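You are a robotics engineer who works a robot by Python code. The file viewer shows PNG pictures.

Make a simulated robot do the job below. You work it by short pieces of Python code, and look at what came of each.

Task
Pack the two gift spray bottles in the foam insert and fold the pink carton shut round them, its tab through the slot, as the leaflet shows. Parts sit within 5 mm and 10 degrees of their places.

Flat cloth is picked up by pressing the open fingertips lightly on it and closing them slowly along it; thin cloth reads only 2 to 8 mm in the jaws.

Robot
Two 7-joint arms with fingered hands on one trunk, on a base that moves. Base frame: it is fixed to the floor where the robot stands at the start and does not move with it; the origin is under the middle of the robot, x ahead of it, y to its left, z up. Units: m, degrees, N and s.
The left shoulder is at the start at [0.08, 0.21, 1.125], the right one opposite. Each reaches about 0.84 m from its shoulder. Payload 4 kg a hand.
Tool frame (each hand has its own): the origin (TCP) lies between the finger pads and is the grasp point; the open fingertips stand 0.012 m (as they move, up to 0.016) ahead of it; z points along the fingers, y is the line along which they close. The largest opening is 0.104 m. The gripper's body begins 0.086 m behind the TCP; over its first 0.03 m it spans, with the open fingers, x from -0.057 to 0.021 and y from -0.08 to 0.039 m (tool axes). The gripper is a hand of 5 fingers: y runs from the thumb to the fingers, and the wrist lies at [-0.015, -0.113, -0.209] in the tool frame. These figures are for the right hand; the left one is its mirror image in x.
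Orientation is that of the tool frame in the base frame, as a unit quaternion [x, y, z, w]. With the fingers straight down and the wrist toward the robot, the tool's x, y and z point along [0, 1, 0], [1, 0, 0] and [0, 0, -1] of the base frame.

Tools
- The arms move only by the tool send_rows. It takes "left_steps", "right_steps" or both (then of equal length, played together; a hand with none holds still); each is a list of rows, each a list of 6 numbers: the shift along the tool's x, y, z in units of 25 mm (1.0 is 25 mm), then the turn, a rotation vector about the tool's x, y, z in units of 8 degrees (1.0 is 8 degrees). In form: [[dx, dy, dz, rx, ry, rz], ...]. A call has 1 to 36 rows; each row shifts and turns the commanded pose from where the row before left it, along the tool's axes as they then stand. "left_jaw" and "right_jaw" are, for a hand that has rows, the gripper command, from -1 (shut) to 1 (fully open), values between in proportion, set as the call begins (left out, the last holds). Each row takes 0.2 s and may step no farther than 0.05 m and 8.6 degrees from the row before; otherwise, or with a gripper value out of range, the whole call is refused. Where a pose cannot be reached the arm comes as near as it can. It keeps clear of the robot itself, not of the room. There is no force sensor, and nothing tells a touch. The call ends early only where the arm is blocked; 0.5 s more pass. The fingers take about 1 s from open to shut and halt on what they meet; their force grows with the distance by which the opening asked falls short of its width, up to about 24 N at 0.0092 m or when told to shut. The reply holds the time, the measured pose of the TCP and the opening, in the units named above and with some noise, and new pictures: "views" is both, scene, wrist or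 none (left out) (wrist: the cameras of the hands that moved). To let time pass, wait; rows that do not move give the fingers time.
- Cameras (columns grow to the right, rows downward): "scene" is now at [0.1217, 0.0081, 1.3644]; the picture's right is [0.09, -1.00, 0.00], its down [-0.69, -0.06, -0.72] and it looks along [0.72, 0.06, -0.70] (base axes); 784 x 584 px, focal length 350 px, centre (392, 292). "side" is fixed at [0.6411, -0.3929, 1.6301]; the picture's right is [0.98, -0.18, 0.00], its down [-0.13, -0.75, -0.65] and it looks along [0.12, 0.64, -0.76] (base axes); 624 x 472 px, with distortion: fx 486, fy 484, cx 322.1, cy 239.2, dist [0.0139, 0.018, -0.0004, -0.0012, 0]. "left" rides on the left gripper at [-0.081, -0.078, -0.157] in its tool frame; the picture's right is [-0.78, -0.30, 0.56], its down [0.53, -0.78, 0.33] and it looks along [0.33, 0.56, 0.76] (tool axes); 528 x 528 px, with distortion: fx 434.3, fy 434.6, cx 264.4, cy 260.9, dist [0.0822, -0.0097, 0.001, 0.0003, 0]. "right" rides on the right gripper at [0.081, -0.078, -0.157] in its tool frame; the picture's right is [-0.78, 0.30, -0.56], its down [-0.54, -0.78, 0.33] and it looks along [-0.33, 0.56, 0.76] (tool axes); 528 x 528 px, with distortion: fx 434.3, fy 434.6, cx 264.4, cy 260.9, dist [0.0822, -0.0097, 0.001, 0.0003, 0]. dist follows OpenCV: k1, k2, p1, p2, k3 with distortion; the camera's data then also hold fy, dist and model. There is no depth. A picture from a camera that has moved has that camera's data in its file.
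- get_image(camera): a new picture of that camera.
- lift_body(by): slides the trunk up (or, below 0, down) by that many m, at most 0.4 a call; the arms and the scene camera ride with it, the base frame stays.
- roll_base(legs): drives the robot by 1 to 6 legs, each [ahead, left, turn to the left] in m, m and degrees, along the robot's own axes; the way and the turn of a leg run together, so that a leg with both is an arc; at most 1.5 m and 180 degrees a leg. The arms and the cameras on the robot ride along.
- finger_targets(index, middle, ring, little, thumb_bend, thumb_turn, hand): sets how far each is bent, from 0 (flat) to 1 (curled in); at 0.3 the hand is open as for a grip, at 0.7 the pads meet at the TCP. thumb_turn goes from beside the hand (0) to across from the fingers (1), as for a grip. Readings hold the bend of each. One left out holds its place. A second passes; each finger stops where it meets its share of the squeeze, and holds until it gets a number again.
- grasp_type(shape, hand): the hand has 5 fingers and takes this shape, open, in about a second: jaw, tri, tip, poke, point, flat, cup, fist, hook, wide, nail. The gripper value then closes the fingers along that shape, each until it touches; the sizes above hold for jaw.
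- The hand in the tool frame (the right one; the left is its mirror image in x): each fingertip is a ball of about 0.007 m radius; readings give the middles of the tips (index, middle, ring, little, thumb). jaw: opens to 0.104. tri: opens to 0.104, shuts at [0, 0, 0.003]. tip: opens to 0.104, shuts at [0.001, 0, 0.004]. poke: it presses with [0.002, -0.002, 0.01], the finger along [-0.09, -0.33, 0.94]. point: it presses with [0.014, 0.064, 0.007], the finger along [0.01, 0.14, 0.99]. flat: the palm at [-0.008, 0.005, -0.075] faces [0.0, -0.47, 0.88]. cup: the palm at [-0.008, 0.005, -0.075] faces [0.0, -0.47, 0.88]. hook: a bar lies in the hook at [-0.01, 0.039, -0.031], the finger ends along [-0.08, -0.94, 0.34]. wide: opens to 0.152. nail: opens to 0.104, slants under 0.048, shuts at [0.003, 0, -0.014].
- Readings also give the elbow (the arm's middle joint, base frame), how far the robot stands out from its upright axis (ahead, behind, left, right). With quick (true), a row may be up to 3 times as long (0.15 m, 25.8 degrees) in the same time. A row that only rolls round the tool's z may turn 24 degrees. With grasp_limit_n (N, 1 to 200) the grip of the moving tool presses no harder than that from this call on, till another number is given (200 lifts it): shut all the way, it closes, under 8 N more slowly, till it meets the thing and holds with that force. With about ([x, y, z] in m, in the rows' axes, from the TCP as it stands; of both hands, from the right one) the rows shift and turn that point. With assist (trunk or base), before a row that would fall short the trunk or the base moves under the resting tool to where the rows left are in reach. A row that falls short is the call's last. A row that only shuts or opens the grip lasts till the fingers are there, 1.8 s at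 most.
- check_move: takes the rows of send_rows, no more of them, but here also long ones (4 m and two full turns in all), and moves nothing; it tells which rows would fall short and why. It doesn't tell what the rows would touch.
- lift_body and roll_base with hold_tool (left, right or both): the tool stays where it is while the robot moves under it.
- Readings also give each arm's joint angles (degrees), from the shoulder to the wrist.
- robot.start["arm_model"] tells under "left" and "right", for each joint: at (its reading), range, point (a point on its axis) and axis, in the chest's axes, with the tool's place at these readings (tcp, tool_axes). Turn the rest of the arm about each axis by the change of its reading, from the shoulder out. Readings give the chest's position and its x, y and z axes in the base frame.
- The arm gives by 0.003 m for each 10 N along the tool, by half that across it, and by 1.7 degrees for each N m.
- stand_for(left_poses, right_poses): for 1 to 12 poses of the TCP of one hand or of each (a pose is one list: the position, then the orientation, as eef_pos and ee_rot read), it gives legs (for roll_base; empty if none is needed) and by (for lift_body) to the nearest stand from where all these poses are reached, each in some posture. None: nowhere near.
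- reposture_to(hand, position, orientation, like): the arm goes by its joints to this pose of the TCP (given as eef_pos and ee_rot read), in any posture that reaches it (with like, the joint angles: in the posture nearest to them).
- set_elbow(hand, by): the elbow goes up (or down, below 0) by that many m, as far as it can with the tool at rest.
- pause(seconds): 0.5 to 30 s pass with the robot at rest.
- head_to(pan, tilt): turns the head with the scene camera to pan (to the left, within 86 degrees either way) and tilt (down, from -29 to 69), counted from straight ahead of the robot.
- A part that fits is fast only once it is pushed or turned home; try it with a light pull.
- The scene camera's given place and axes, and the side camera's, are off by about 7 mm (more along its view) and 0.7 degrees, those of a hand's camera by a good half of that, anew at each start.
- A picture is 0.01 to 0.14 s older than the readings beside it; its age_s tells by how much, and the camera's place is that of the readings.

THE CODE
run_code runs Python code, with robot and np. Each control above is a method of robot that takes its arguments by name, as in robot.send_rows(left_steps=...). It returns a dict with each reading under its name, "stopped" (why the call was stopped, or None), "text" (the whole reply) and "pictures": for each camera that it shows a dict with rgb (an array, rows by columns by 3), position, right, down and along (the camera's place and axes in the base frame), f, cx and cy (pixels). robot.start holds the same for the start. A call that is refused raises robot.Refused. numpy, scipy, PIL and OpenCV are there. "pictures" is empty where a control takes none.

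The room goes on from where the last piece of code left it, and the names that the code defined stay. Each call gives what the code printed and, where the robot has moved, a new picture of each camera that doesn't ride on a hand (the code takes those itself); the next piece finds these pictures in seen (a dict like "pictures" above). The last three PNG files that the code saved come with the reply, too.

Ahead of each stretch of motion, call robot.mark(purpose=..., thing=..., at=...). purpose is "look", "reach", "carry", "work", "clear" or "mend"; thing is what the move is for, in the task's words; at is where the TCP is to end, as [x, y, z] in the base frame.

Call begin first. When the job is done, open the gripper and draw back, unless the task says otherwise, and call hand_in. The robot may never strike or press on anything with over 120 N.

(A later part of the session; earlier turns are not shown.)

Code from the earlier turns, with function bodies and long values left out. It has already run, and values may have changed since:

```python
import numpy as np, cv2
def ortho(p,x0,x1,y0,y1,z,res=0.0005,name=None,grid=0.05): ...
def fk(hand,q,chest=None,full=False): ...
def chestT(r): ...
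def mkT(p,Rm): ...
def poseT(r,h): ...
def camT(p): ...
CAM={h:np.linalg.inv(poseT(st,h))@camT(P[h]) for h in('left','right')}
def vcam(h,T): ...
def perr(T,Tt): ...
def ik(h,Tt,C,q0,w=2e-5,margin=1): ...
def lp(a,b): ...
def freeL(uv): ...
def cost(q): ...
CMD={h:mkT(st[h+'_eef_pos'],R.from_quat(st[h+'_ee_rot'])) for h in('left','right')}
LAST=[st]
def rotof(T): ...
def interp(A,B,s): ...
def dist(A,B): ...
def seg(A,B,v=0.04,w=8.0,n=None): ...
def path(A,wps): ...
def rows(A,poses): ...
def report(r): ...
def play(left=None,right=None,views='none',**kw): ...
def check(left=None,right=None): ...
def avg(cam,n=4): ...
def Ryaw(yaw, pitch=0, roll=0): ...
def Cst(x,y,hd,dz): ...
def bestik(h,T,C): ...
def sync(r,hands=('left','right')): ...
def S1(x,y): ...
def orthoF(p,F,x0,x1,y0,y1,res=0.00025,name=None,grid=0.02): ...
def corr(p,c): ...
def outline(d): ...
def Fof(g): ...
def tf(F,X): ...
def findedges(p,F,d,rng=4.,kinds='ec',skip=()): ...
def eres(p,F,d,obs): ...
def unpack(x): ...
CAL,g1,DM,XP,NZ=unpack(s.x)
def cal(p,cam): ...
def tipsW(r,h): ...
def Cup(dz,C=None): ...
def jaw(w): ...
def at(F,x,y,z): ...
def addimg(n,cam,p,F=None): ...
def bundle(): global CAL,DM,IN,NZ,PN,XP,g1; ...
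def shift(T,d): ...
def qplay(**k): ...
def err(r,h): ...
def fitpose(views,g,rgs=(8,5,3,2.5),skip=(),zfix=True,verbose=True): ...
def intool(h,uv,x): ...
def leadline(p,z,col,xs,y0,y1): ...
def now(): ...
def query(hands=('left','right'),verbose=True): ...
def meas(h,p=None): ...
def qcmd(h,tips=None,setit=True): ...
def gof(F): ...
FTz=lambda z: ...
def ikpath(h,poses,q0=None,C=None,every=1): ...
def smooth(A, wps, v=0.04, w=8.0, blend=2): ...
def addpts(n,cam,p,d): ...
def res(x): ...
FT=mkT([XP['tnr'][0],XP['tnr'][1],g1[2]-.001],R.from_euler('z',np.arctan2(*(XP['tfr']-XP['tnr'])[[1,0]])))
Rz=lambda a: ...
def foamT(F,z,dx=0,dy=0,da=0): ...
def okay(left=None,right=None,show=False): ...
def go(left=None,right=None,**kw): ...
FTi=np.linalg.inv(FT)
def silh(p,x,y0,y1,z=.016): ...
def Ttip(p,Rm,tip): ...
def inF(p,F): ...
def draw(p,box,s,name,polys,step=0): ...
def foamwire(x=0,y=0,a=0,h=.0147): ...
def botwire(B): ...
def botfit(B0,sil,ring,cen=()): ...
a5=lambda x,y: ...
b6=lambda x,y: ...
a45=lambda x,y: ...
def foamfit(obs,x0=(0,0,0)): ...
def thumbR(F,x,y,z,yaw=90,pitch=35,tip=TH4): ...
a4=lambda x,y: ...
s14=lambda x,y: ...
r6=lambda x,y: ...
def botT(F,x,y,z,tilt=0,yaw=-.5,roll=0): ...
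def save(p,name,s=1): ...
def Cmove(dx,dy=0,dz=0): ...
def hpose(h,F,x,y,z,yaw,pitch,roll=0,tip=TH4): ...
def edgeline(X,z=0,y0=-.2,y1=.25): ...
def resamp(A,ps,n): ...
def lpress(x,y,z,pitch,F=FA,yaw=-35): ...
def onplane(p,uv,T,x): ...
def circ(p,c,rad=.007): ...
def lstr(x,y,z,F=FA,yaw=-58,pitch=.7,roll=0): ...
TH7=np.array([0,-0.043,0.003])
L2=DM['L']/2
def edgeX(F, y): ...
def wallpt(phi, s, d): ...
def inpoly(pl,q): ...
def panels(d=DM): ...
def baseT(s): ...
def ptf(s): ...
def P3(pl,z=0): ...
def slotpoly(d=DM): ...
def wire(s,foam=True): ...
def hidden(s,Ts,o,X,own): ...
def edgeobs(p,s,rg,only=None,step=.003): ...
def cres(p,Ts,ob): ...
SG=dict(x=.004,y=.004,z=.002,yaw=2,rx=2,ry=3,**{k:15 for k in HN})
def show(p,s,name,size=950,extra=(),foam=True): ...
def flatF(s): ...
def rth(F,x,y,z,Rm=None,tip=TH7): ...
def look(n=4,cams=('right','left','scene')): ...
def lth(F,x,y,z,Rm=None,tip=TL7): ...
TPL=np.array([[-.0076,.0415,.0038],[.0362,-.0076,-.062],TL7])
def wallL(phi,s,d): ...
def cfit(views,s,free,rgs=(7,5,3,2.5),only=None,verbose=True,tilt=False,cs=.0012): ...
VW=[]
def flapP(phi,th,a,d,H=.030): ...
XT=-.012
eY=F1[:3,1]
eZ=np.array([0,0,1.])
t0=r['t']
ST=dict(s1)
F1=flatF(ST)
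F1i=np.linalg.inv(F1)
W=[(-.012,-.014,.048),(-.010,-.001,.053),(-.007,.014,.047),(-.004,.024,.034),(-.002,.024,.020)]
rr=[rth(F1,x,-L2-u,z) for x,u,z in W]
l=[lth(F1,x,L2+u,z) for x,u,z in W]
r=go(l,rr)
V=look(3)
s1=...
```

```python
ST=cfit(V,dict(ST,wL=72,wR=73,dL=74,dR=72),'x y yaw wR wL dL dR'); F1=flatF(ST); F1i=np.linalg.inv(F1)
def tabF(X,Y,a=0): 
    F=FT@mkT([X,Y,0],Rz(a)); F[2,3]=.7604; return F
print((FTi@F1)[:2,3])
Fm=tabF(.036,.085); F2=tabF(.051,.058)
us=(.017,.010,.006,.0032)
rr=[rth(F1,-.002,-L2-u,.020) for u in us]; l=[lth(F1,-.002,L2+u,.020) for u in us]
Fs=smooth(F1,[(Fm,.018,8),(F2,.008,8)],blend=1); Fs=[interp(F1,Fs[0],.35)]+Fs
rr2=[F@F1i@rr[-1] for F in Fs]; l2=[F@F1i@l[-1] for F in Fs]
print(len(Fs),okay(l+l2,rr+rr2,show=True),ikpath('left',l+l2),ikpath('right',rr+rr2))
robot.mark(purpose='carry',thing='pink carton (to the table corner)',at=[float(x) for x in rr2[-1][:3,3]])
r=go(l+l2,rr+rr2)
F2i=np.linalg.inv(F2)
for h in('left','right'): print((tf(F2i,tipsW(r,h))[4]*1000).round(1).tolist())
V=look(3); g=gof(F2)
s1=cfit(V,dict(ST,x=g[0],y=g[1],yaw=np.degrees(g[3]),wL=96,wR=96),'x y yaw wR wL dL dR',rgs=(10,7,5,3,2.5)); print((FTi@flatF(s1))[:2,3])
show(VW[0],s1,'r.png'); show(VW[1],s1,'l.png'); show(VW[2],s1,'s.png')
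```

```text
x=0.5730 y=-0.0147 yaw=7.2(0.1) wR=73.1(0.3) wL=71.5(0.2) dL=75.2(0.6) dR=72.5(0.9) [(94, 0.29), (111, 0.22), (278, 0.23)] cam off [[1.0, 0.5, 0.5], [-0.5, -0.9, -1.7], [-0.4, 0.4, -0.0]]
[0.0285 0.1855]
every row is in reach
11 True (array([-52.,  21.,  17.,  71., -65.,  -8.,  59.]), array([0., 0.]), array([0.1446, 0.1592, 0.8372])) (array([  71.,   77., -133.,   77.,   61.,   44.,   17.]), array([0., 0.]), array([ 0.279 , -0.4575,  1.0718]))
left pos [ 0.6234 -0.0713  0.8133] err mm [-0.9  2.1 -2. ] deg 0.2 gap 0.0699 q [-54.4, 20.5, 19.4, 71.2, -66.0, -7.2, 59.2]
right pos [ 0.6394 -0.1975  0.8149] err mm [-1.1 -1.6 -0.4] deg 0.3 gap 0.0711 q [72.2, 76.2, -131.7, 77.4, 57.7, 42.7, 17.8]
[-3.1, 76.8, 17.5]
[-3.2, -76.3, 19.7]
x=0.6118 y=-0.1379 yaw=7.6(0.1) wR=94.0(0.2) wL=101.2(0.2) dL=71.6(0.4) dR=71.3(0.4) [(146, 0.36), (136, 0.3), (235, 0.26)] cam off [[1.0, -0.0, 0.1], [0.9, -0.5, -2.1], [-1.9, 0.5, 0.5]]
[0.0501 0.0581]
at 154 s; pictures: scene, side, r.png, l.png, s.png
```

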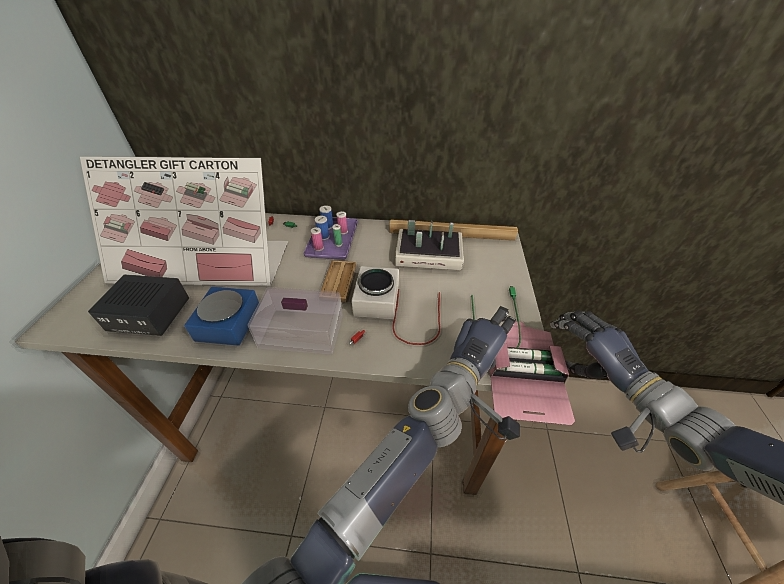

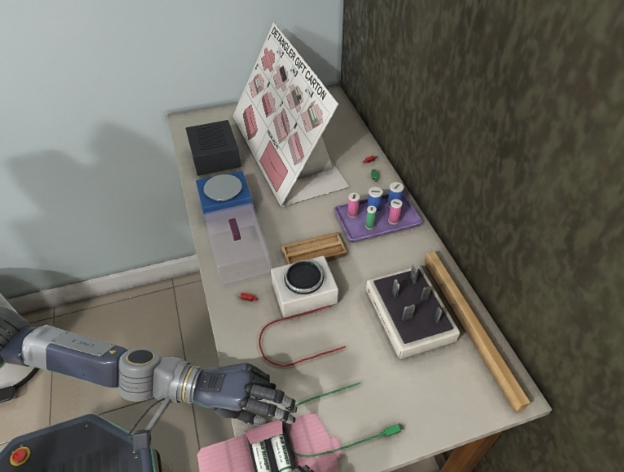

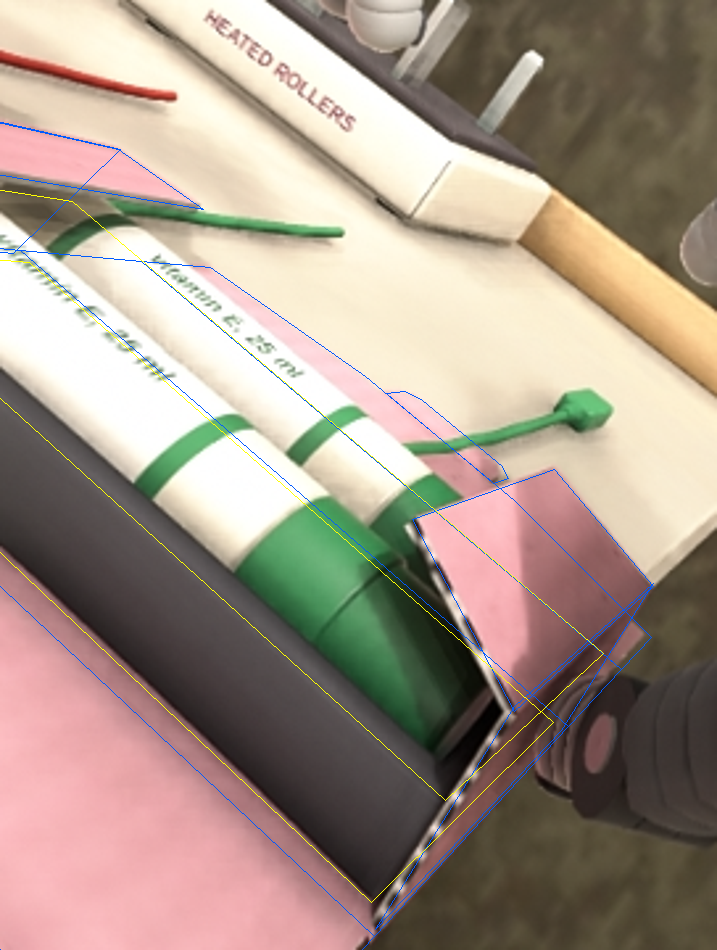

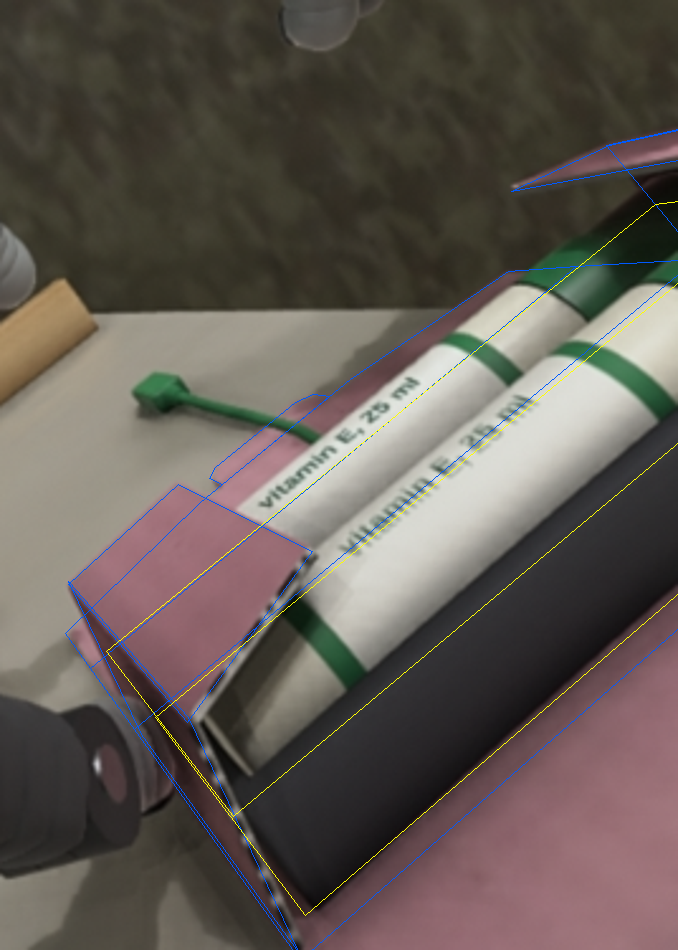

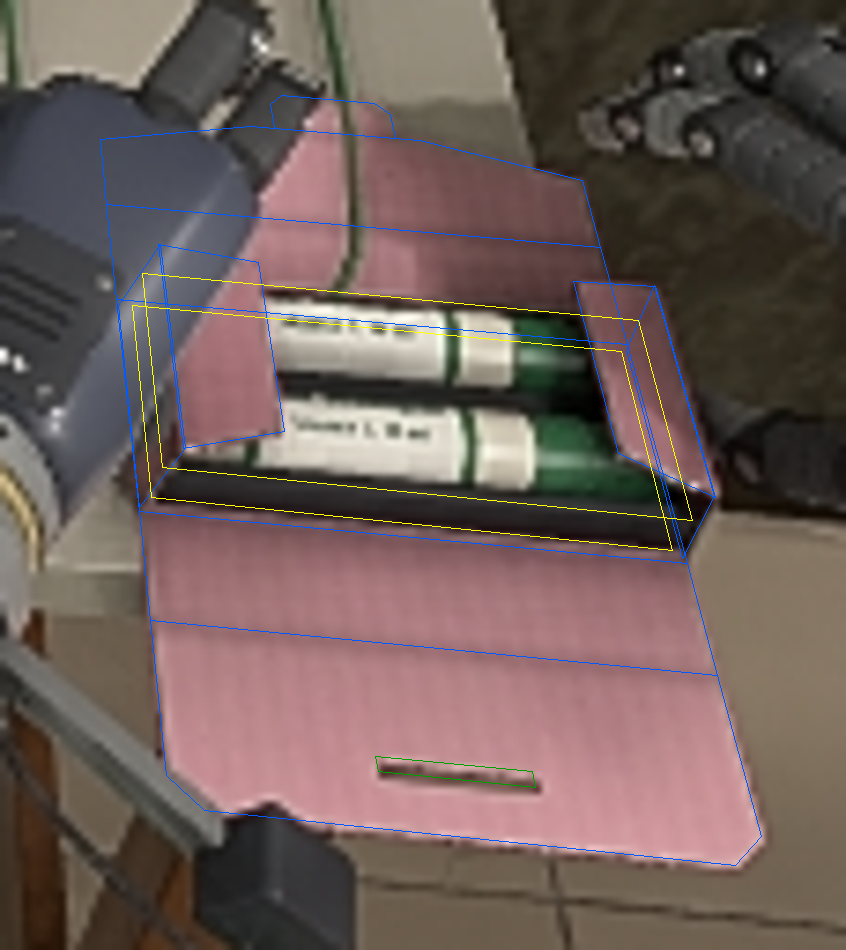

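```python
ST=dict(s1,wR=73,wL=74); F1=flatF(ST); F1i=np.linalg.inv(F1)
def hp(h,x,y,z,yaw,pitch,roll=0,tip=TH7): return hpose(h,F1,x,y,z,yaw,pitch,roll,tip=tip)
l=[hp('left',*w) for w in((-.003,.083,.021,-30,50),(-.006,.095,.022,-36,50),(-.018,.102,.022,-43,51),(-.034,.102,.022,-50,52),(-.046,.095,.022,-57,53),(-.051,.084,.022,-64,54),(-.051,.073,.021,-71,54),(-.049,.064,.020,-78,55),(-.0465,.058,.018,-84,55),(-.045,.056,.015,-86,55))]
rr=[hp('right',*w) for w in((-.003,-.083,.020,30,50),(-.007,-.095,.019,30,50),(-.028,-.101,.014,29,50),(-.058,-.101,.004,27,50),(-.087,-.098,-.008,25,50),(-.110,-.091,-.018,23,50),(-.120,-.078,-.024,21,50),(-.119,-.062,-.025,20,50),(-.115,-.051,-.023,20,50),(-.113,-.048,-.020,20,50))]
print(okay(l,rr,show=True),ikpath('left',l),ikpath('right',rr))
print((tf(F1i@l[-1],np.r_[TPL,[CAM['left'][:3,3]],[[0.015,-0.113,-0.209]]])*1000).round(0))
q,_,_=ikpath('left',l); print((tf(F1i,fk('left',q,chestT(LAST[0]),True)[1])*1000).round(0))
```

```text
every row is in reach
True (array([  4.,  50., -78.,  44., -15.,  50.,  61.]), array([0., 0.]), array([0.3013, 0.2946, 0.9315])) (array([  99.,   62., -140.,   96.,   61.,   36.,  -11.]), array([0., 0.]), array([ 0.14  , -0.4642,  0.9988]))
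[[ -49.    6.   84.]
 [ -11.   91.   81.]
 [ -45.   56.   15.]
 [-136.  200.   78.]
 [ -45.  270.   79.]]
[[-477.  428.  435.]
 [-477.  428.  365.]
 [-408.  435.  307.]
 [-252.  470.  169.]
 [-192.  396.  147.]
 [ -47.  271.   75.]
 [ -43.  201.   78.]]
at 154 s; pictures: scene, side
```

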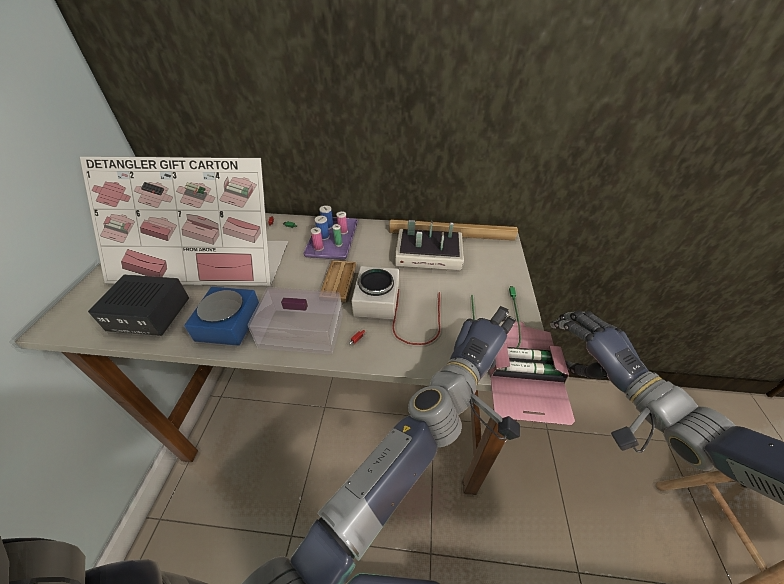

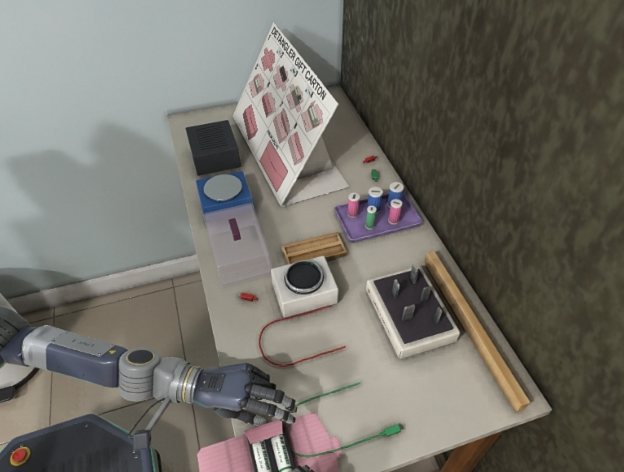

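```python
robot.mark(purpose='reach',thing='front wall (left thumb) and slot lid (right thumb) of the pink carton',at=[float(x) for x in rr[-1][:3,3]])
r=go(l,rr)
for h in('left','right'): print((tf(F1i,tipsW(r,h))[[0,4]]*1000).round(1).tolist())
V=look(3)
s1=cfit(V,dict(ST),'x y yaw wR wL dL dR S'); print((FTi@flatF(s1))[:2,3])
save(V[0],'r.png',1.7); show(VW[1],s1,'l.png'); show(VW[2],s1,'s.png')
```

```text
left pos [ 0.5635 -0.1095  0.8123] err mm [-0.8  0.6 -0. ] deg 0.2 gap 0.0734 q [5.2, 56.1, -92.9, 45.4, 4.0, 48.0, 53.1]
right pos [ 0.5292 -0.1878  0.7748] err mm [ 0.6  0.9 -0.5] deg 0.3 gap 0.0701 q [101.1, 61.0, -139.3, 96.4, 56.2, 35.0, -8.2]
[[-51.5, 6.3, 83.8], [-46.1, 55.9, 14.2]]
[[-62.9, -22.4, 43.7], [-112.7, -46.8, -20.2]]
x=0.6111 y=-0.1383 yaw=7.0(0.1) wR=71.9(0.8) wL=77.0(0.4) dL=73.2(0.7) dR=76.0(0.8) S=0.4(0.2) [(134, 0.47), (168, 0.25), (208, 0.22)] cam off [[-1.5, -0.6, 1.2], [1.9, -0.2, -1.7], [-0.4, 0.9, -0.1]]
[0.0493 0.0578]
at 157 s; pictures: scene, side, r.png, l.png, s.png
```

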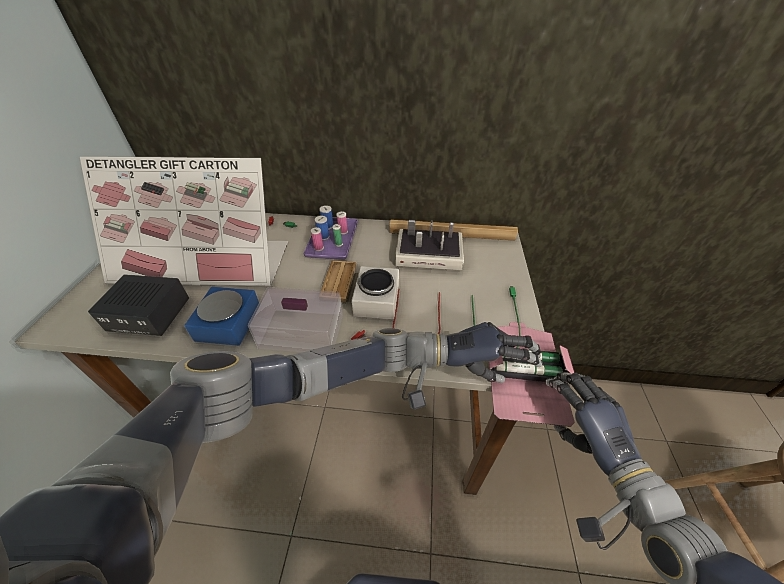

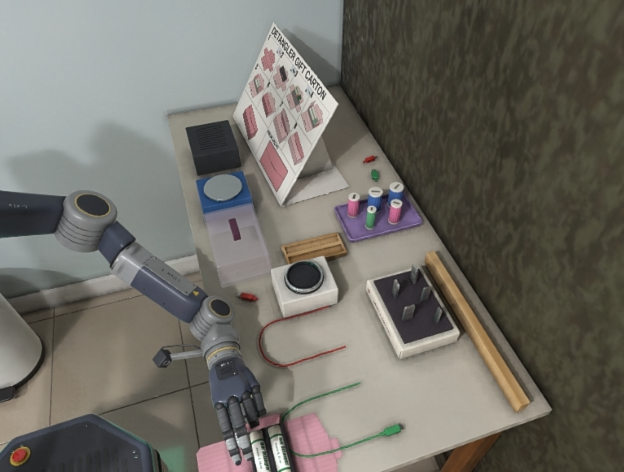

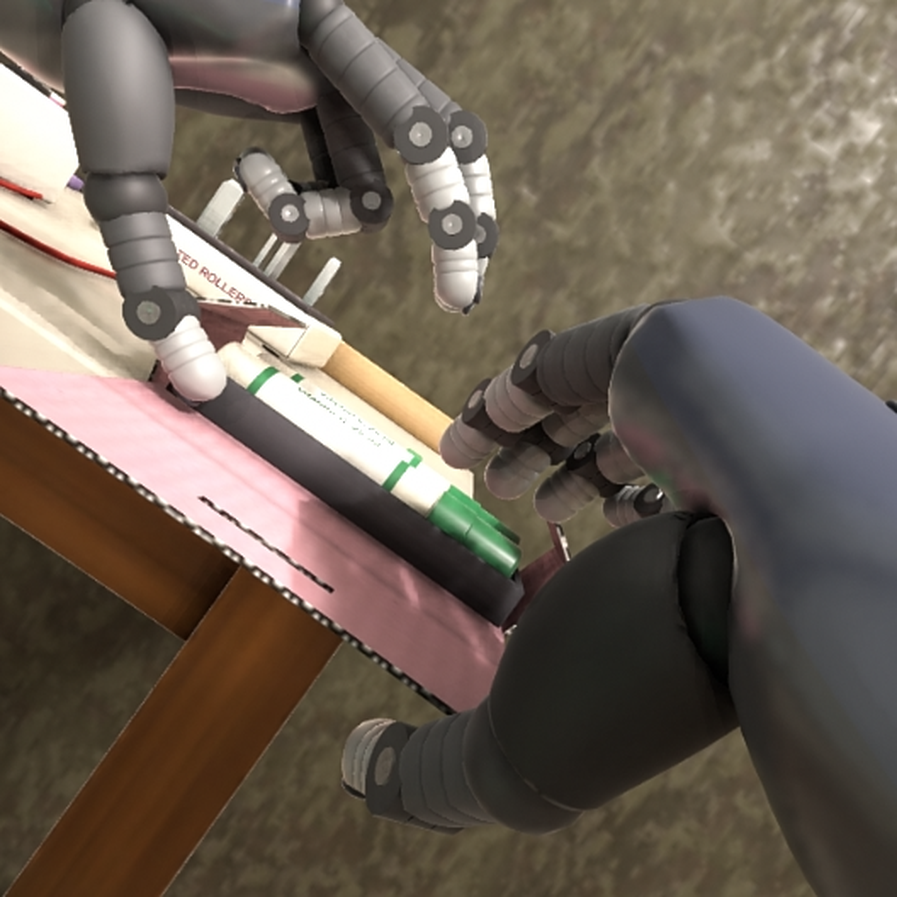

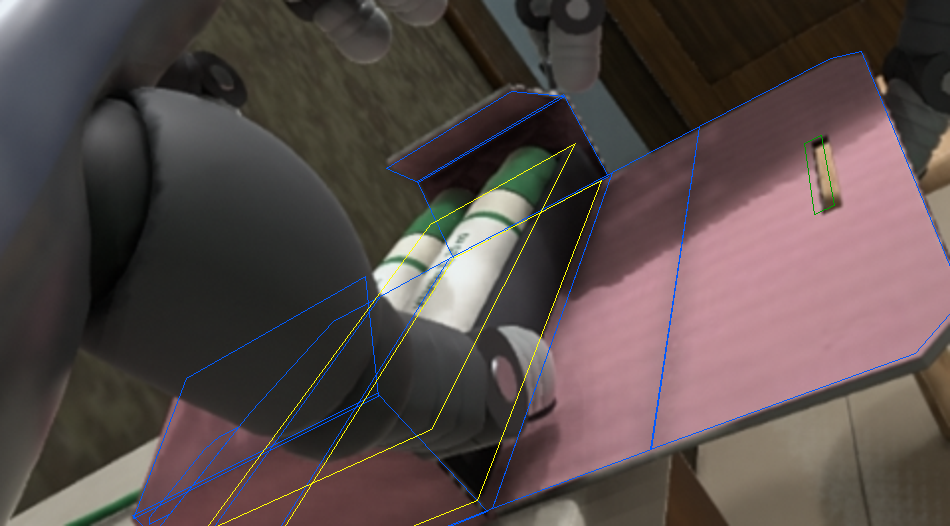

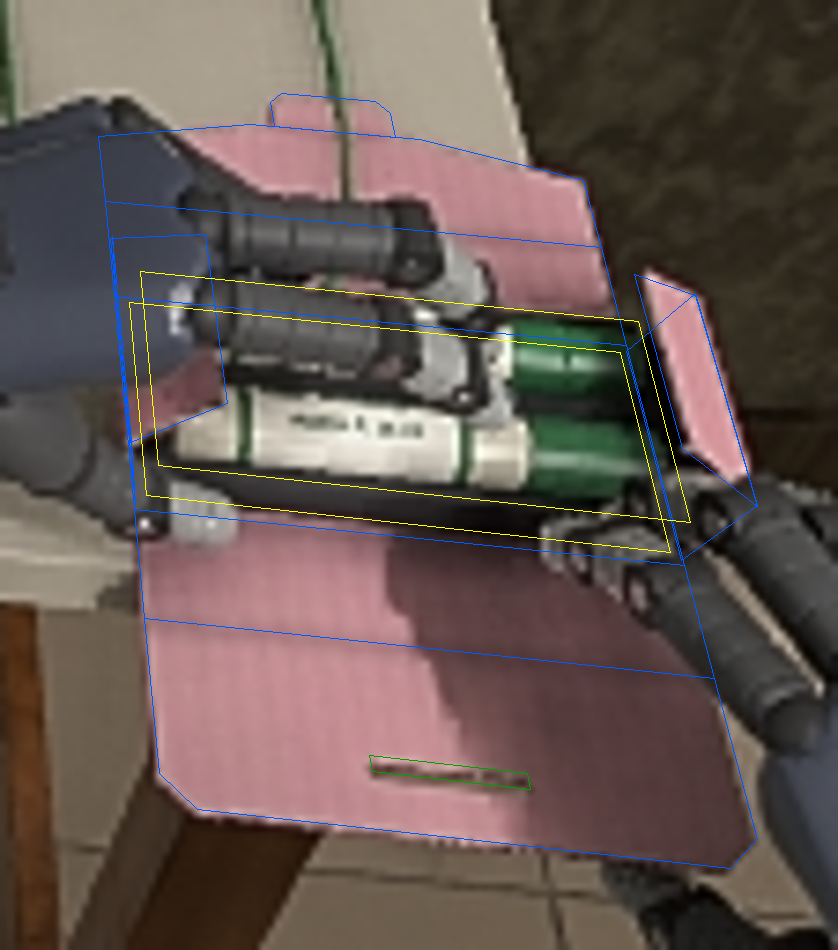

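```python
ST=dict(s1,x=.6114,y=-.1382,yaw=7.25,S=0,wR=73,wL=76); F1=flatF(ST); F1i=np.linalg.inv(F1)
XF=-DM['W']/2-DM['Hf']
def lidP(th,a,d,phi=0):
    u,z=flapP(phi,th,a,d,DM['Hf']); return -DM['W']/2-u,z
ths=np.linspace(-4,104,22)
W=[lidP(t,np.interp(t,[0,30,115],[.045,.045,.036]),np.interp(t,[-4,30,115],[.014,.010,.010])) for t in ths]
print((np.array(W)*1000).round(0).tolist())
rr=[CMD['right']]*2+[hp('right',x,-.048,z,20,50) for x,z in W]
l=seg(CMD['left'],shift(CMD['left'],[0,0,-.0095]),n=3)
robot.mark(purpose='work',thing='fold the slot lid over',at=[float(x) for x in rr[-1][:3,3]])
r=go(l,rr); print(r['t'])
for h in('left','right'): print((tf(F1i,tipsW(r,h))[[0,4]]*1000).round(1).tolist())
V=look(3)
s1=cfit(V,dict(ST,S=100),'x y yaw wR wL F S',rgs=(10,7,5,3,2.5)); print((FTi@flatF(s1))[:2,3])
show(VW[0],s1,'r.png'); show(VW[1],s1,'l.png'); show(VW[2],s1,'s.png')
```

```text
[[-112.0, -17.0], [-113.0, -12.0], [-114.0, -8.0], [-114.0, -3.0], [-114.0, 2.0], [-114.0, 6.0], [-112.0, 11.0], [-111.0, 15.0], [-109.0, 19.0], [-107.0, 22.0], [-104.0, 25.0], [-101.0, 28.0], [-99.0, 30.0], [-95.0, 32.0], [-92.0, 34.0], [-89.0, 36.0], [-86.0, 37.0], [-82.0, 38.0], [-79.0, 39.0], [-75.0, 39.0], [-72.0, 39.0], [-68.0, 38.0]]
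left pos [ 0.5657 -0.109   0.8067] err mm [1.4 1.1 3.9] deg 0.2 gap 0.0725 q [4.4, 55.7, -92.5, 43.5, 4.1, 49.2, 52.6]
right pos [ 0.5717 -0.1851  0.8342] err mm [-0.5 -2.3  0.5] deg 0.4 gap 0.0716 q [98.1, 62.0, -126.5, 101.8, 61.6, 22.2, -9.1]
162.1
[[-48.9, 6.6, 78.3], [-44.3, 58.0, 12.0]]
[[-19.7, -25.4, 103.0], [-69.5, -49.8, 39.3]]
x=0.6129 y=-0.1340 yaw=8.6(0.2) wR=63.9(0.6) wL=70.7(0.9) F=-6.8(0.5) S=105.9(0.8) [(41, 0.62), (55, 0.5), (139, 0.58)] cam off [[0.3, -1.4, 2.1], [1.5, 2.0, -0.6], [-1.8, -0.7, -0.9]]
[0.0517 0.0619]
at 162 s; pictures: scene, side, r.png, l.png, s.png
```

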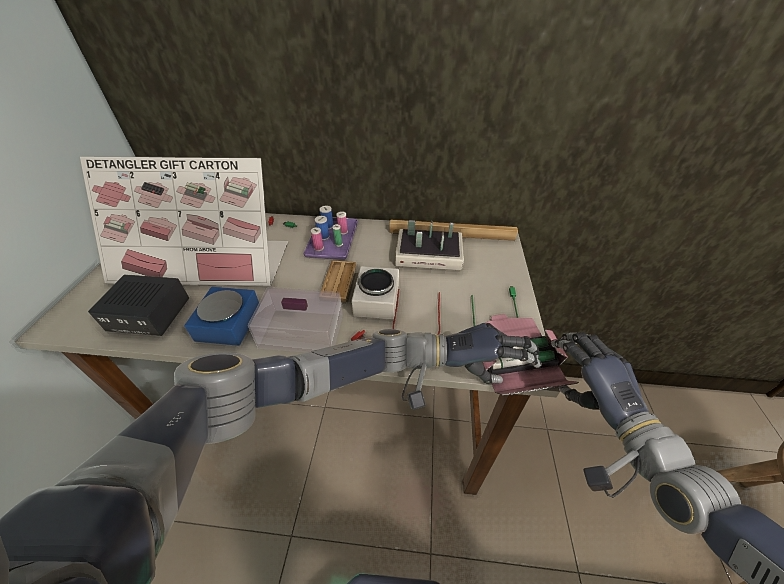

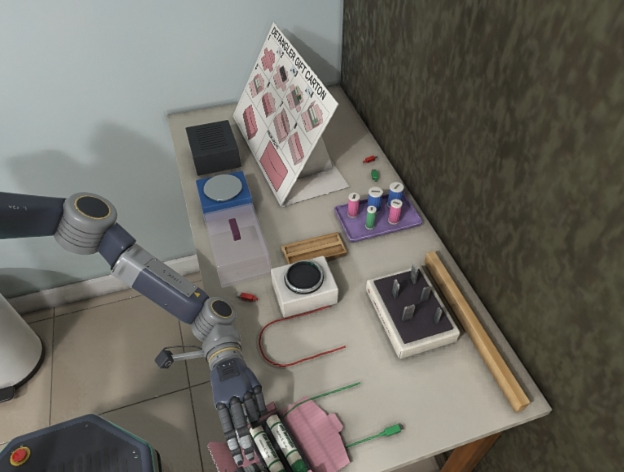

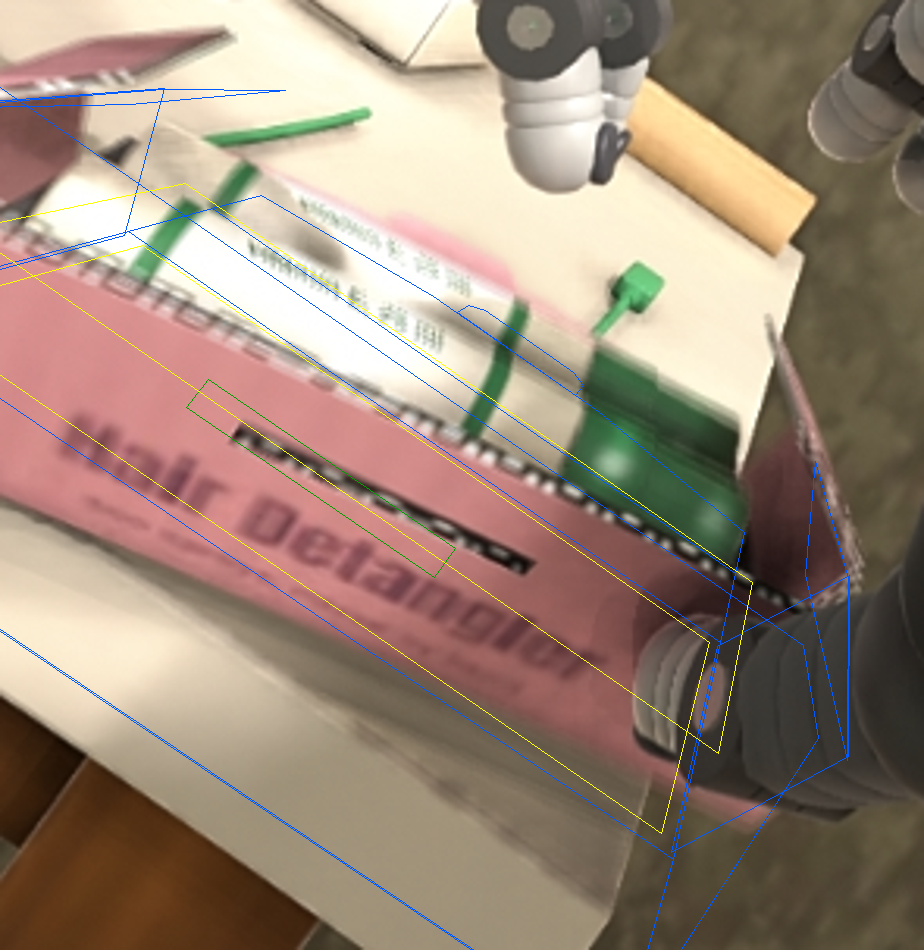

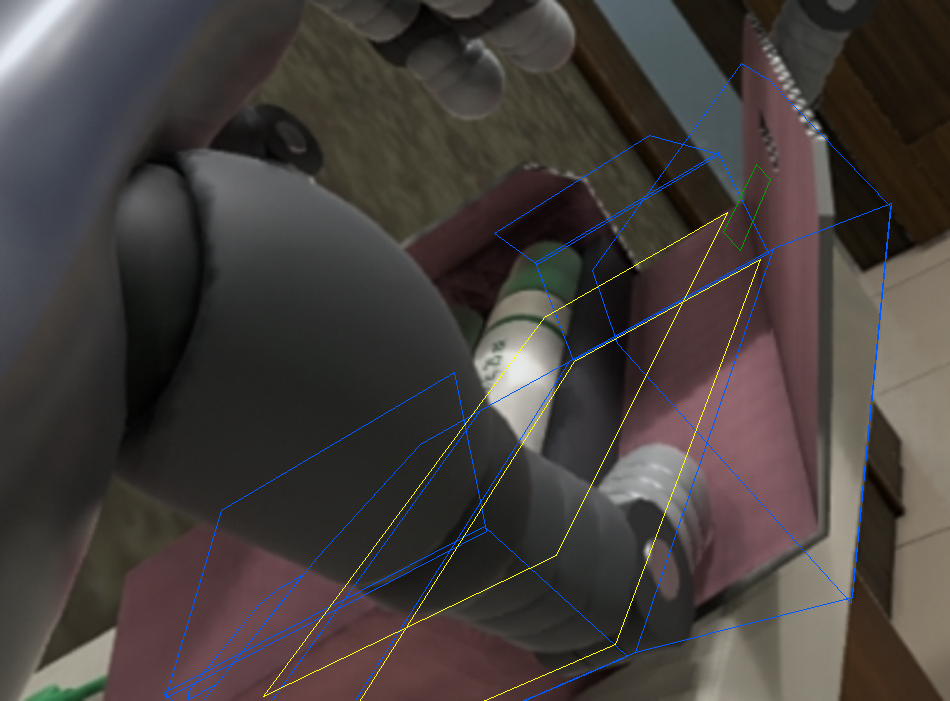

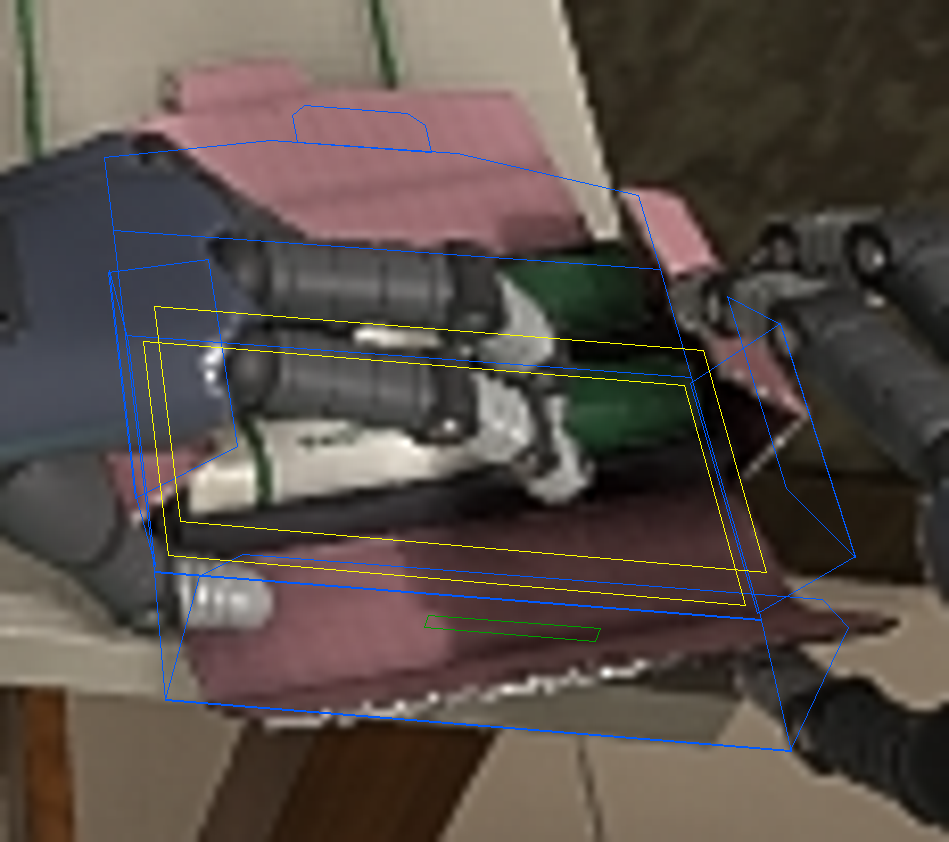

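```python
V=look(3)
def rotabout(s,px,py,da):
    F=flatF(s); p=at(F,px,py,0); c=p+Rz(da).apply(F[:3,3]-p); return dict(s,x=c[0],y=c[1],yaw=s['yaw']+da)
for da,S_ in((14,60),(16,70)):
    s1=cfit(V,dict(rotabout(ST,-.044,.055,da),S=S_),'x y yaw S',rgs=(14,10,7,5,3,2.5))
s1=cfit(V,s1,'x y yaw S F wR wL'); print((FTi@flatF(s1))[:2,3])
show(VW[0],s1,'r.png'); show(VW[1],s1,'l.png'); show(VW[2],s1,'s.png')
```

```text
x=0.6277 y=-0.1214 yaw=22.1(0.1) S=54.8(0.1) [(77, 0.78), (164, 0.41), (252, 0.6)] cam off [[-0.7, -2.1, -1.9], [1.8, -0.6, -3.6], [-1.2, 2.6, -3.2]]
x=0.6244 y=-0.1181 yaw=22.6(0.1) S=60.9(0.2) [(64, 0.78), (139, 0.62), (215, 0.7)] cam off [[0.4, -3.1, -2.4], [-1.0, 1.3, -4.0], [0.6, 1.8, -0.7]]
x=0.6285 y=-0.1245 yaw=23.0(0.1) S=64.7(0.6) F=-4.1(0.5) wR=79.6(0.7) wL=63.2(0.4) [(76, 0.51), (138, 0.92), (240, 0.8)] cam off [[-0.6, -1.0, -0.5], [-1.0, 0.7, -2.1], [1.5, 0.5, -0.8]]
[0.0685 0.0691]
at 162 s; pictures: r.png, l.png, s.png
```

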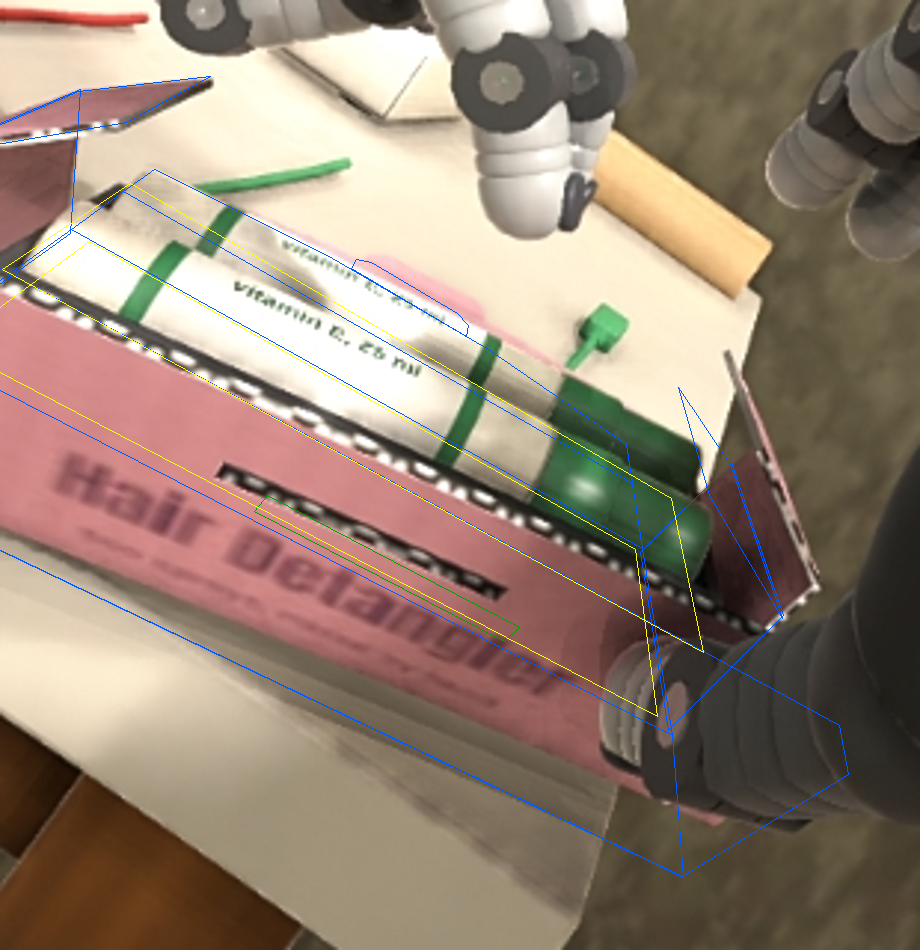

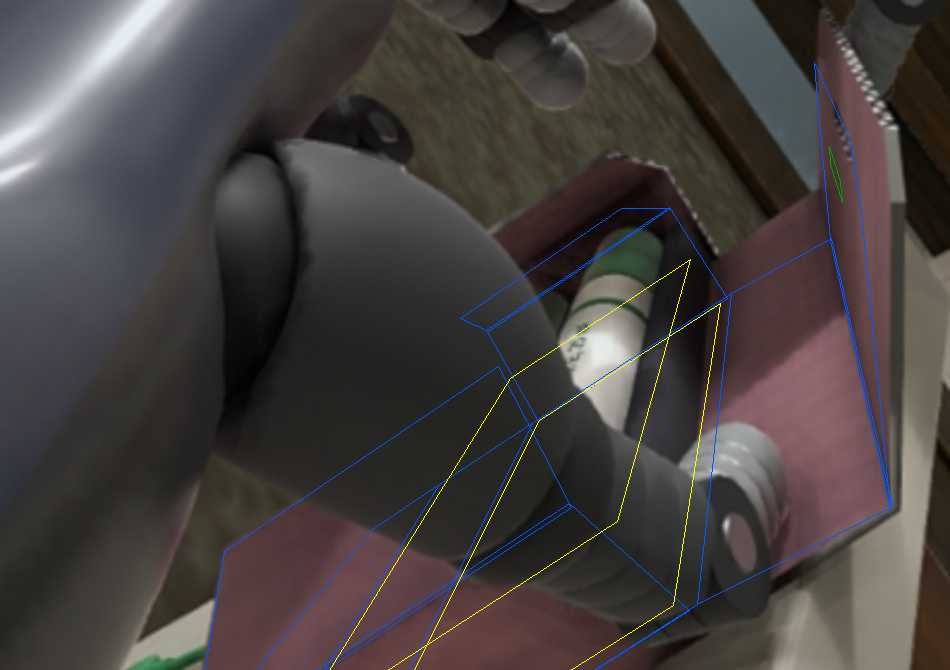

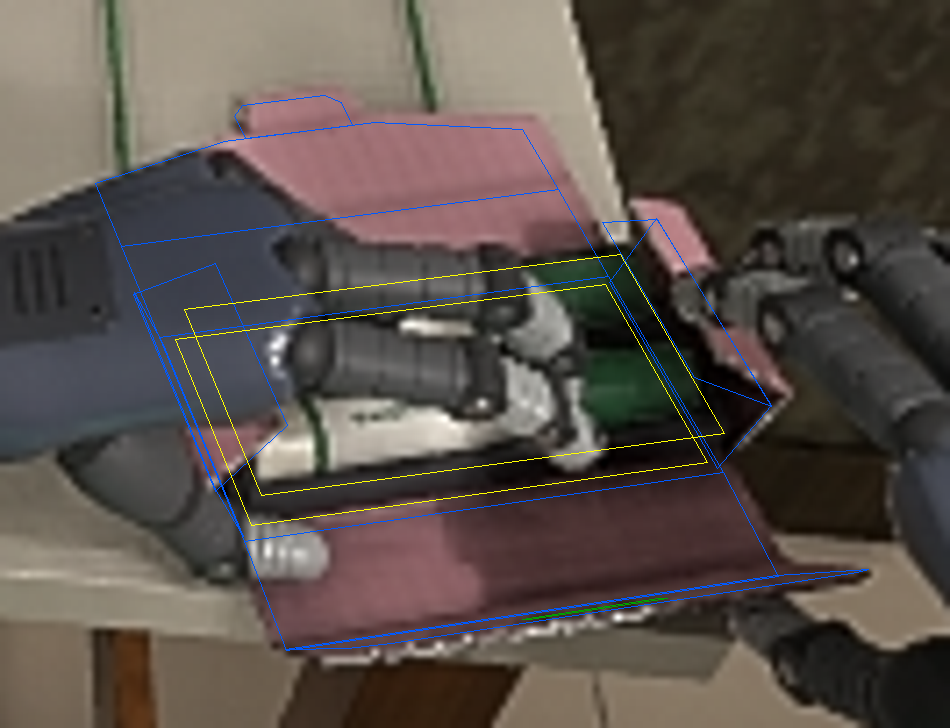

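```python
SG['rx']=5
for rx,yaw in((-4,21),(-6,20),(-5,22)):
    s=dict(rotabout(ST,-.044,.055,yaw-ST['yaw']),S=60,rx=rx,z=.7604+.071*np.radians(-rx))
    s1=cfit(V,s,'x y z yaw rx ry S F',rgs=(14,10,7,5,3,2.5)); s1=cfit(V,s1,'x y z yaw rx ry S F wR wL B')
print((FTi@flatF(s1))[:2,3])
show(VW[0],s1,'r.png'); show(VW[1],s1,'l.png'); show(VW[2],s1,'s.png')
```

```text
x=0.6245 y=-0.1228 z=0.7678 yaw=21.4(0.1) rx=-4.7(0.1) ry=-0.4(0.1) S=55.1(0.4) F=0.6(0.5) [(138, 0.29), (188, 0.34), (261, 0.46)] cam off [[1.3, -0.4, 0.9], [-1.1, 0.1, -1.5], [-0.3, 0.2, 0.3]]
x=0.6255 y=-0.1233 z=0.7667 yaw=21.3(0.1) rx=-4.8(0.1) ry=-0.4(0.2) S=54.5(0.4) F=1.4(0.5) wR=71.3(0.5) wL=69.6(0.3) B=0.7(0.4) [(153, 0.18), (198, 0.2), (257, 0.38)] cam off [[0.3, -0.7, 1.3], [-0.3, 0.3, -2.1], [-0.0, 0.4, 0.9]]
x=0.6245 y=-0.1227 z=0.7679 yaw=21.4(0.1) rx=-4.7(0.1) ry=-0.4(0.1) S=55.1(0.4) F=0.6(0.5) [(139, 0.32), (189, 0.35), (262, 0.49)] cam off [[1.3, -0.4, 1.1], [-1.0, 0.1, -1.5], [-0.3, 0.3, 0.4]]
x=0.6255 y=-0.1233 z=0.7667 yaw=21.3(0.1) rx=-4.8(0.1) ry=-0.4(0.2) S=54.5(0.4) F=1.3(0.5) wR=71.4(0.5) wL=69.5(0.3) B=0.7(0.4) [(153, 0.18), (199, 0.22), (257, 0.37)] cam off [[0.3, -0.7, 1.3], [-0.3, 0.3, -2.1], [-0.0, 0.4, 0.9]]
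x=0.6246 y=-0.1228 z=0.7679 yaw=21.4(0.1) rx=-4.7(0.1) ry=-0.4(0.1) S=55.2(0.4) F=0.5(0.5) [(138, 0.32), (188, 0.34), (262, 0.48)] cam off [[1.3, -0.4, 1.0], [-1.0, 0.1, -1.5], [-0.3, 0.2, 0.4]]
x=0.6255 y=-0.1232 z=0.7667 yaw=21.3(0.1) rx=-4.8(0.1) ry=-0.4(0.2) S=54.5(0.4) F=1.3(0.5) wR=71.2(0.5) wL=69.6(0.3) B=0.8(0.4) [(152, 0.19), (197, 0.21), (257, 0.38)] cam off [[0.3, -0.8, 1.3], [-0.3, 0.3, -2.1], [-0.0, 0.5, 0.9]]
[0.0656 0.0708]
at 162 s; pictures: r.png, l.png, s.png
```

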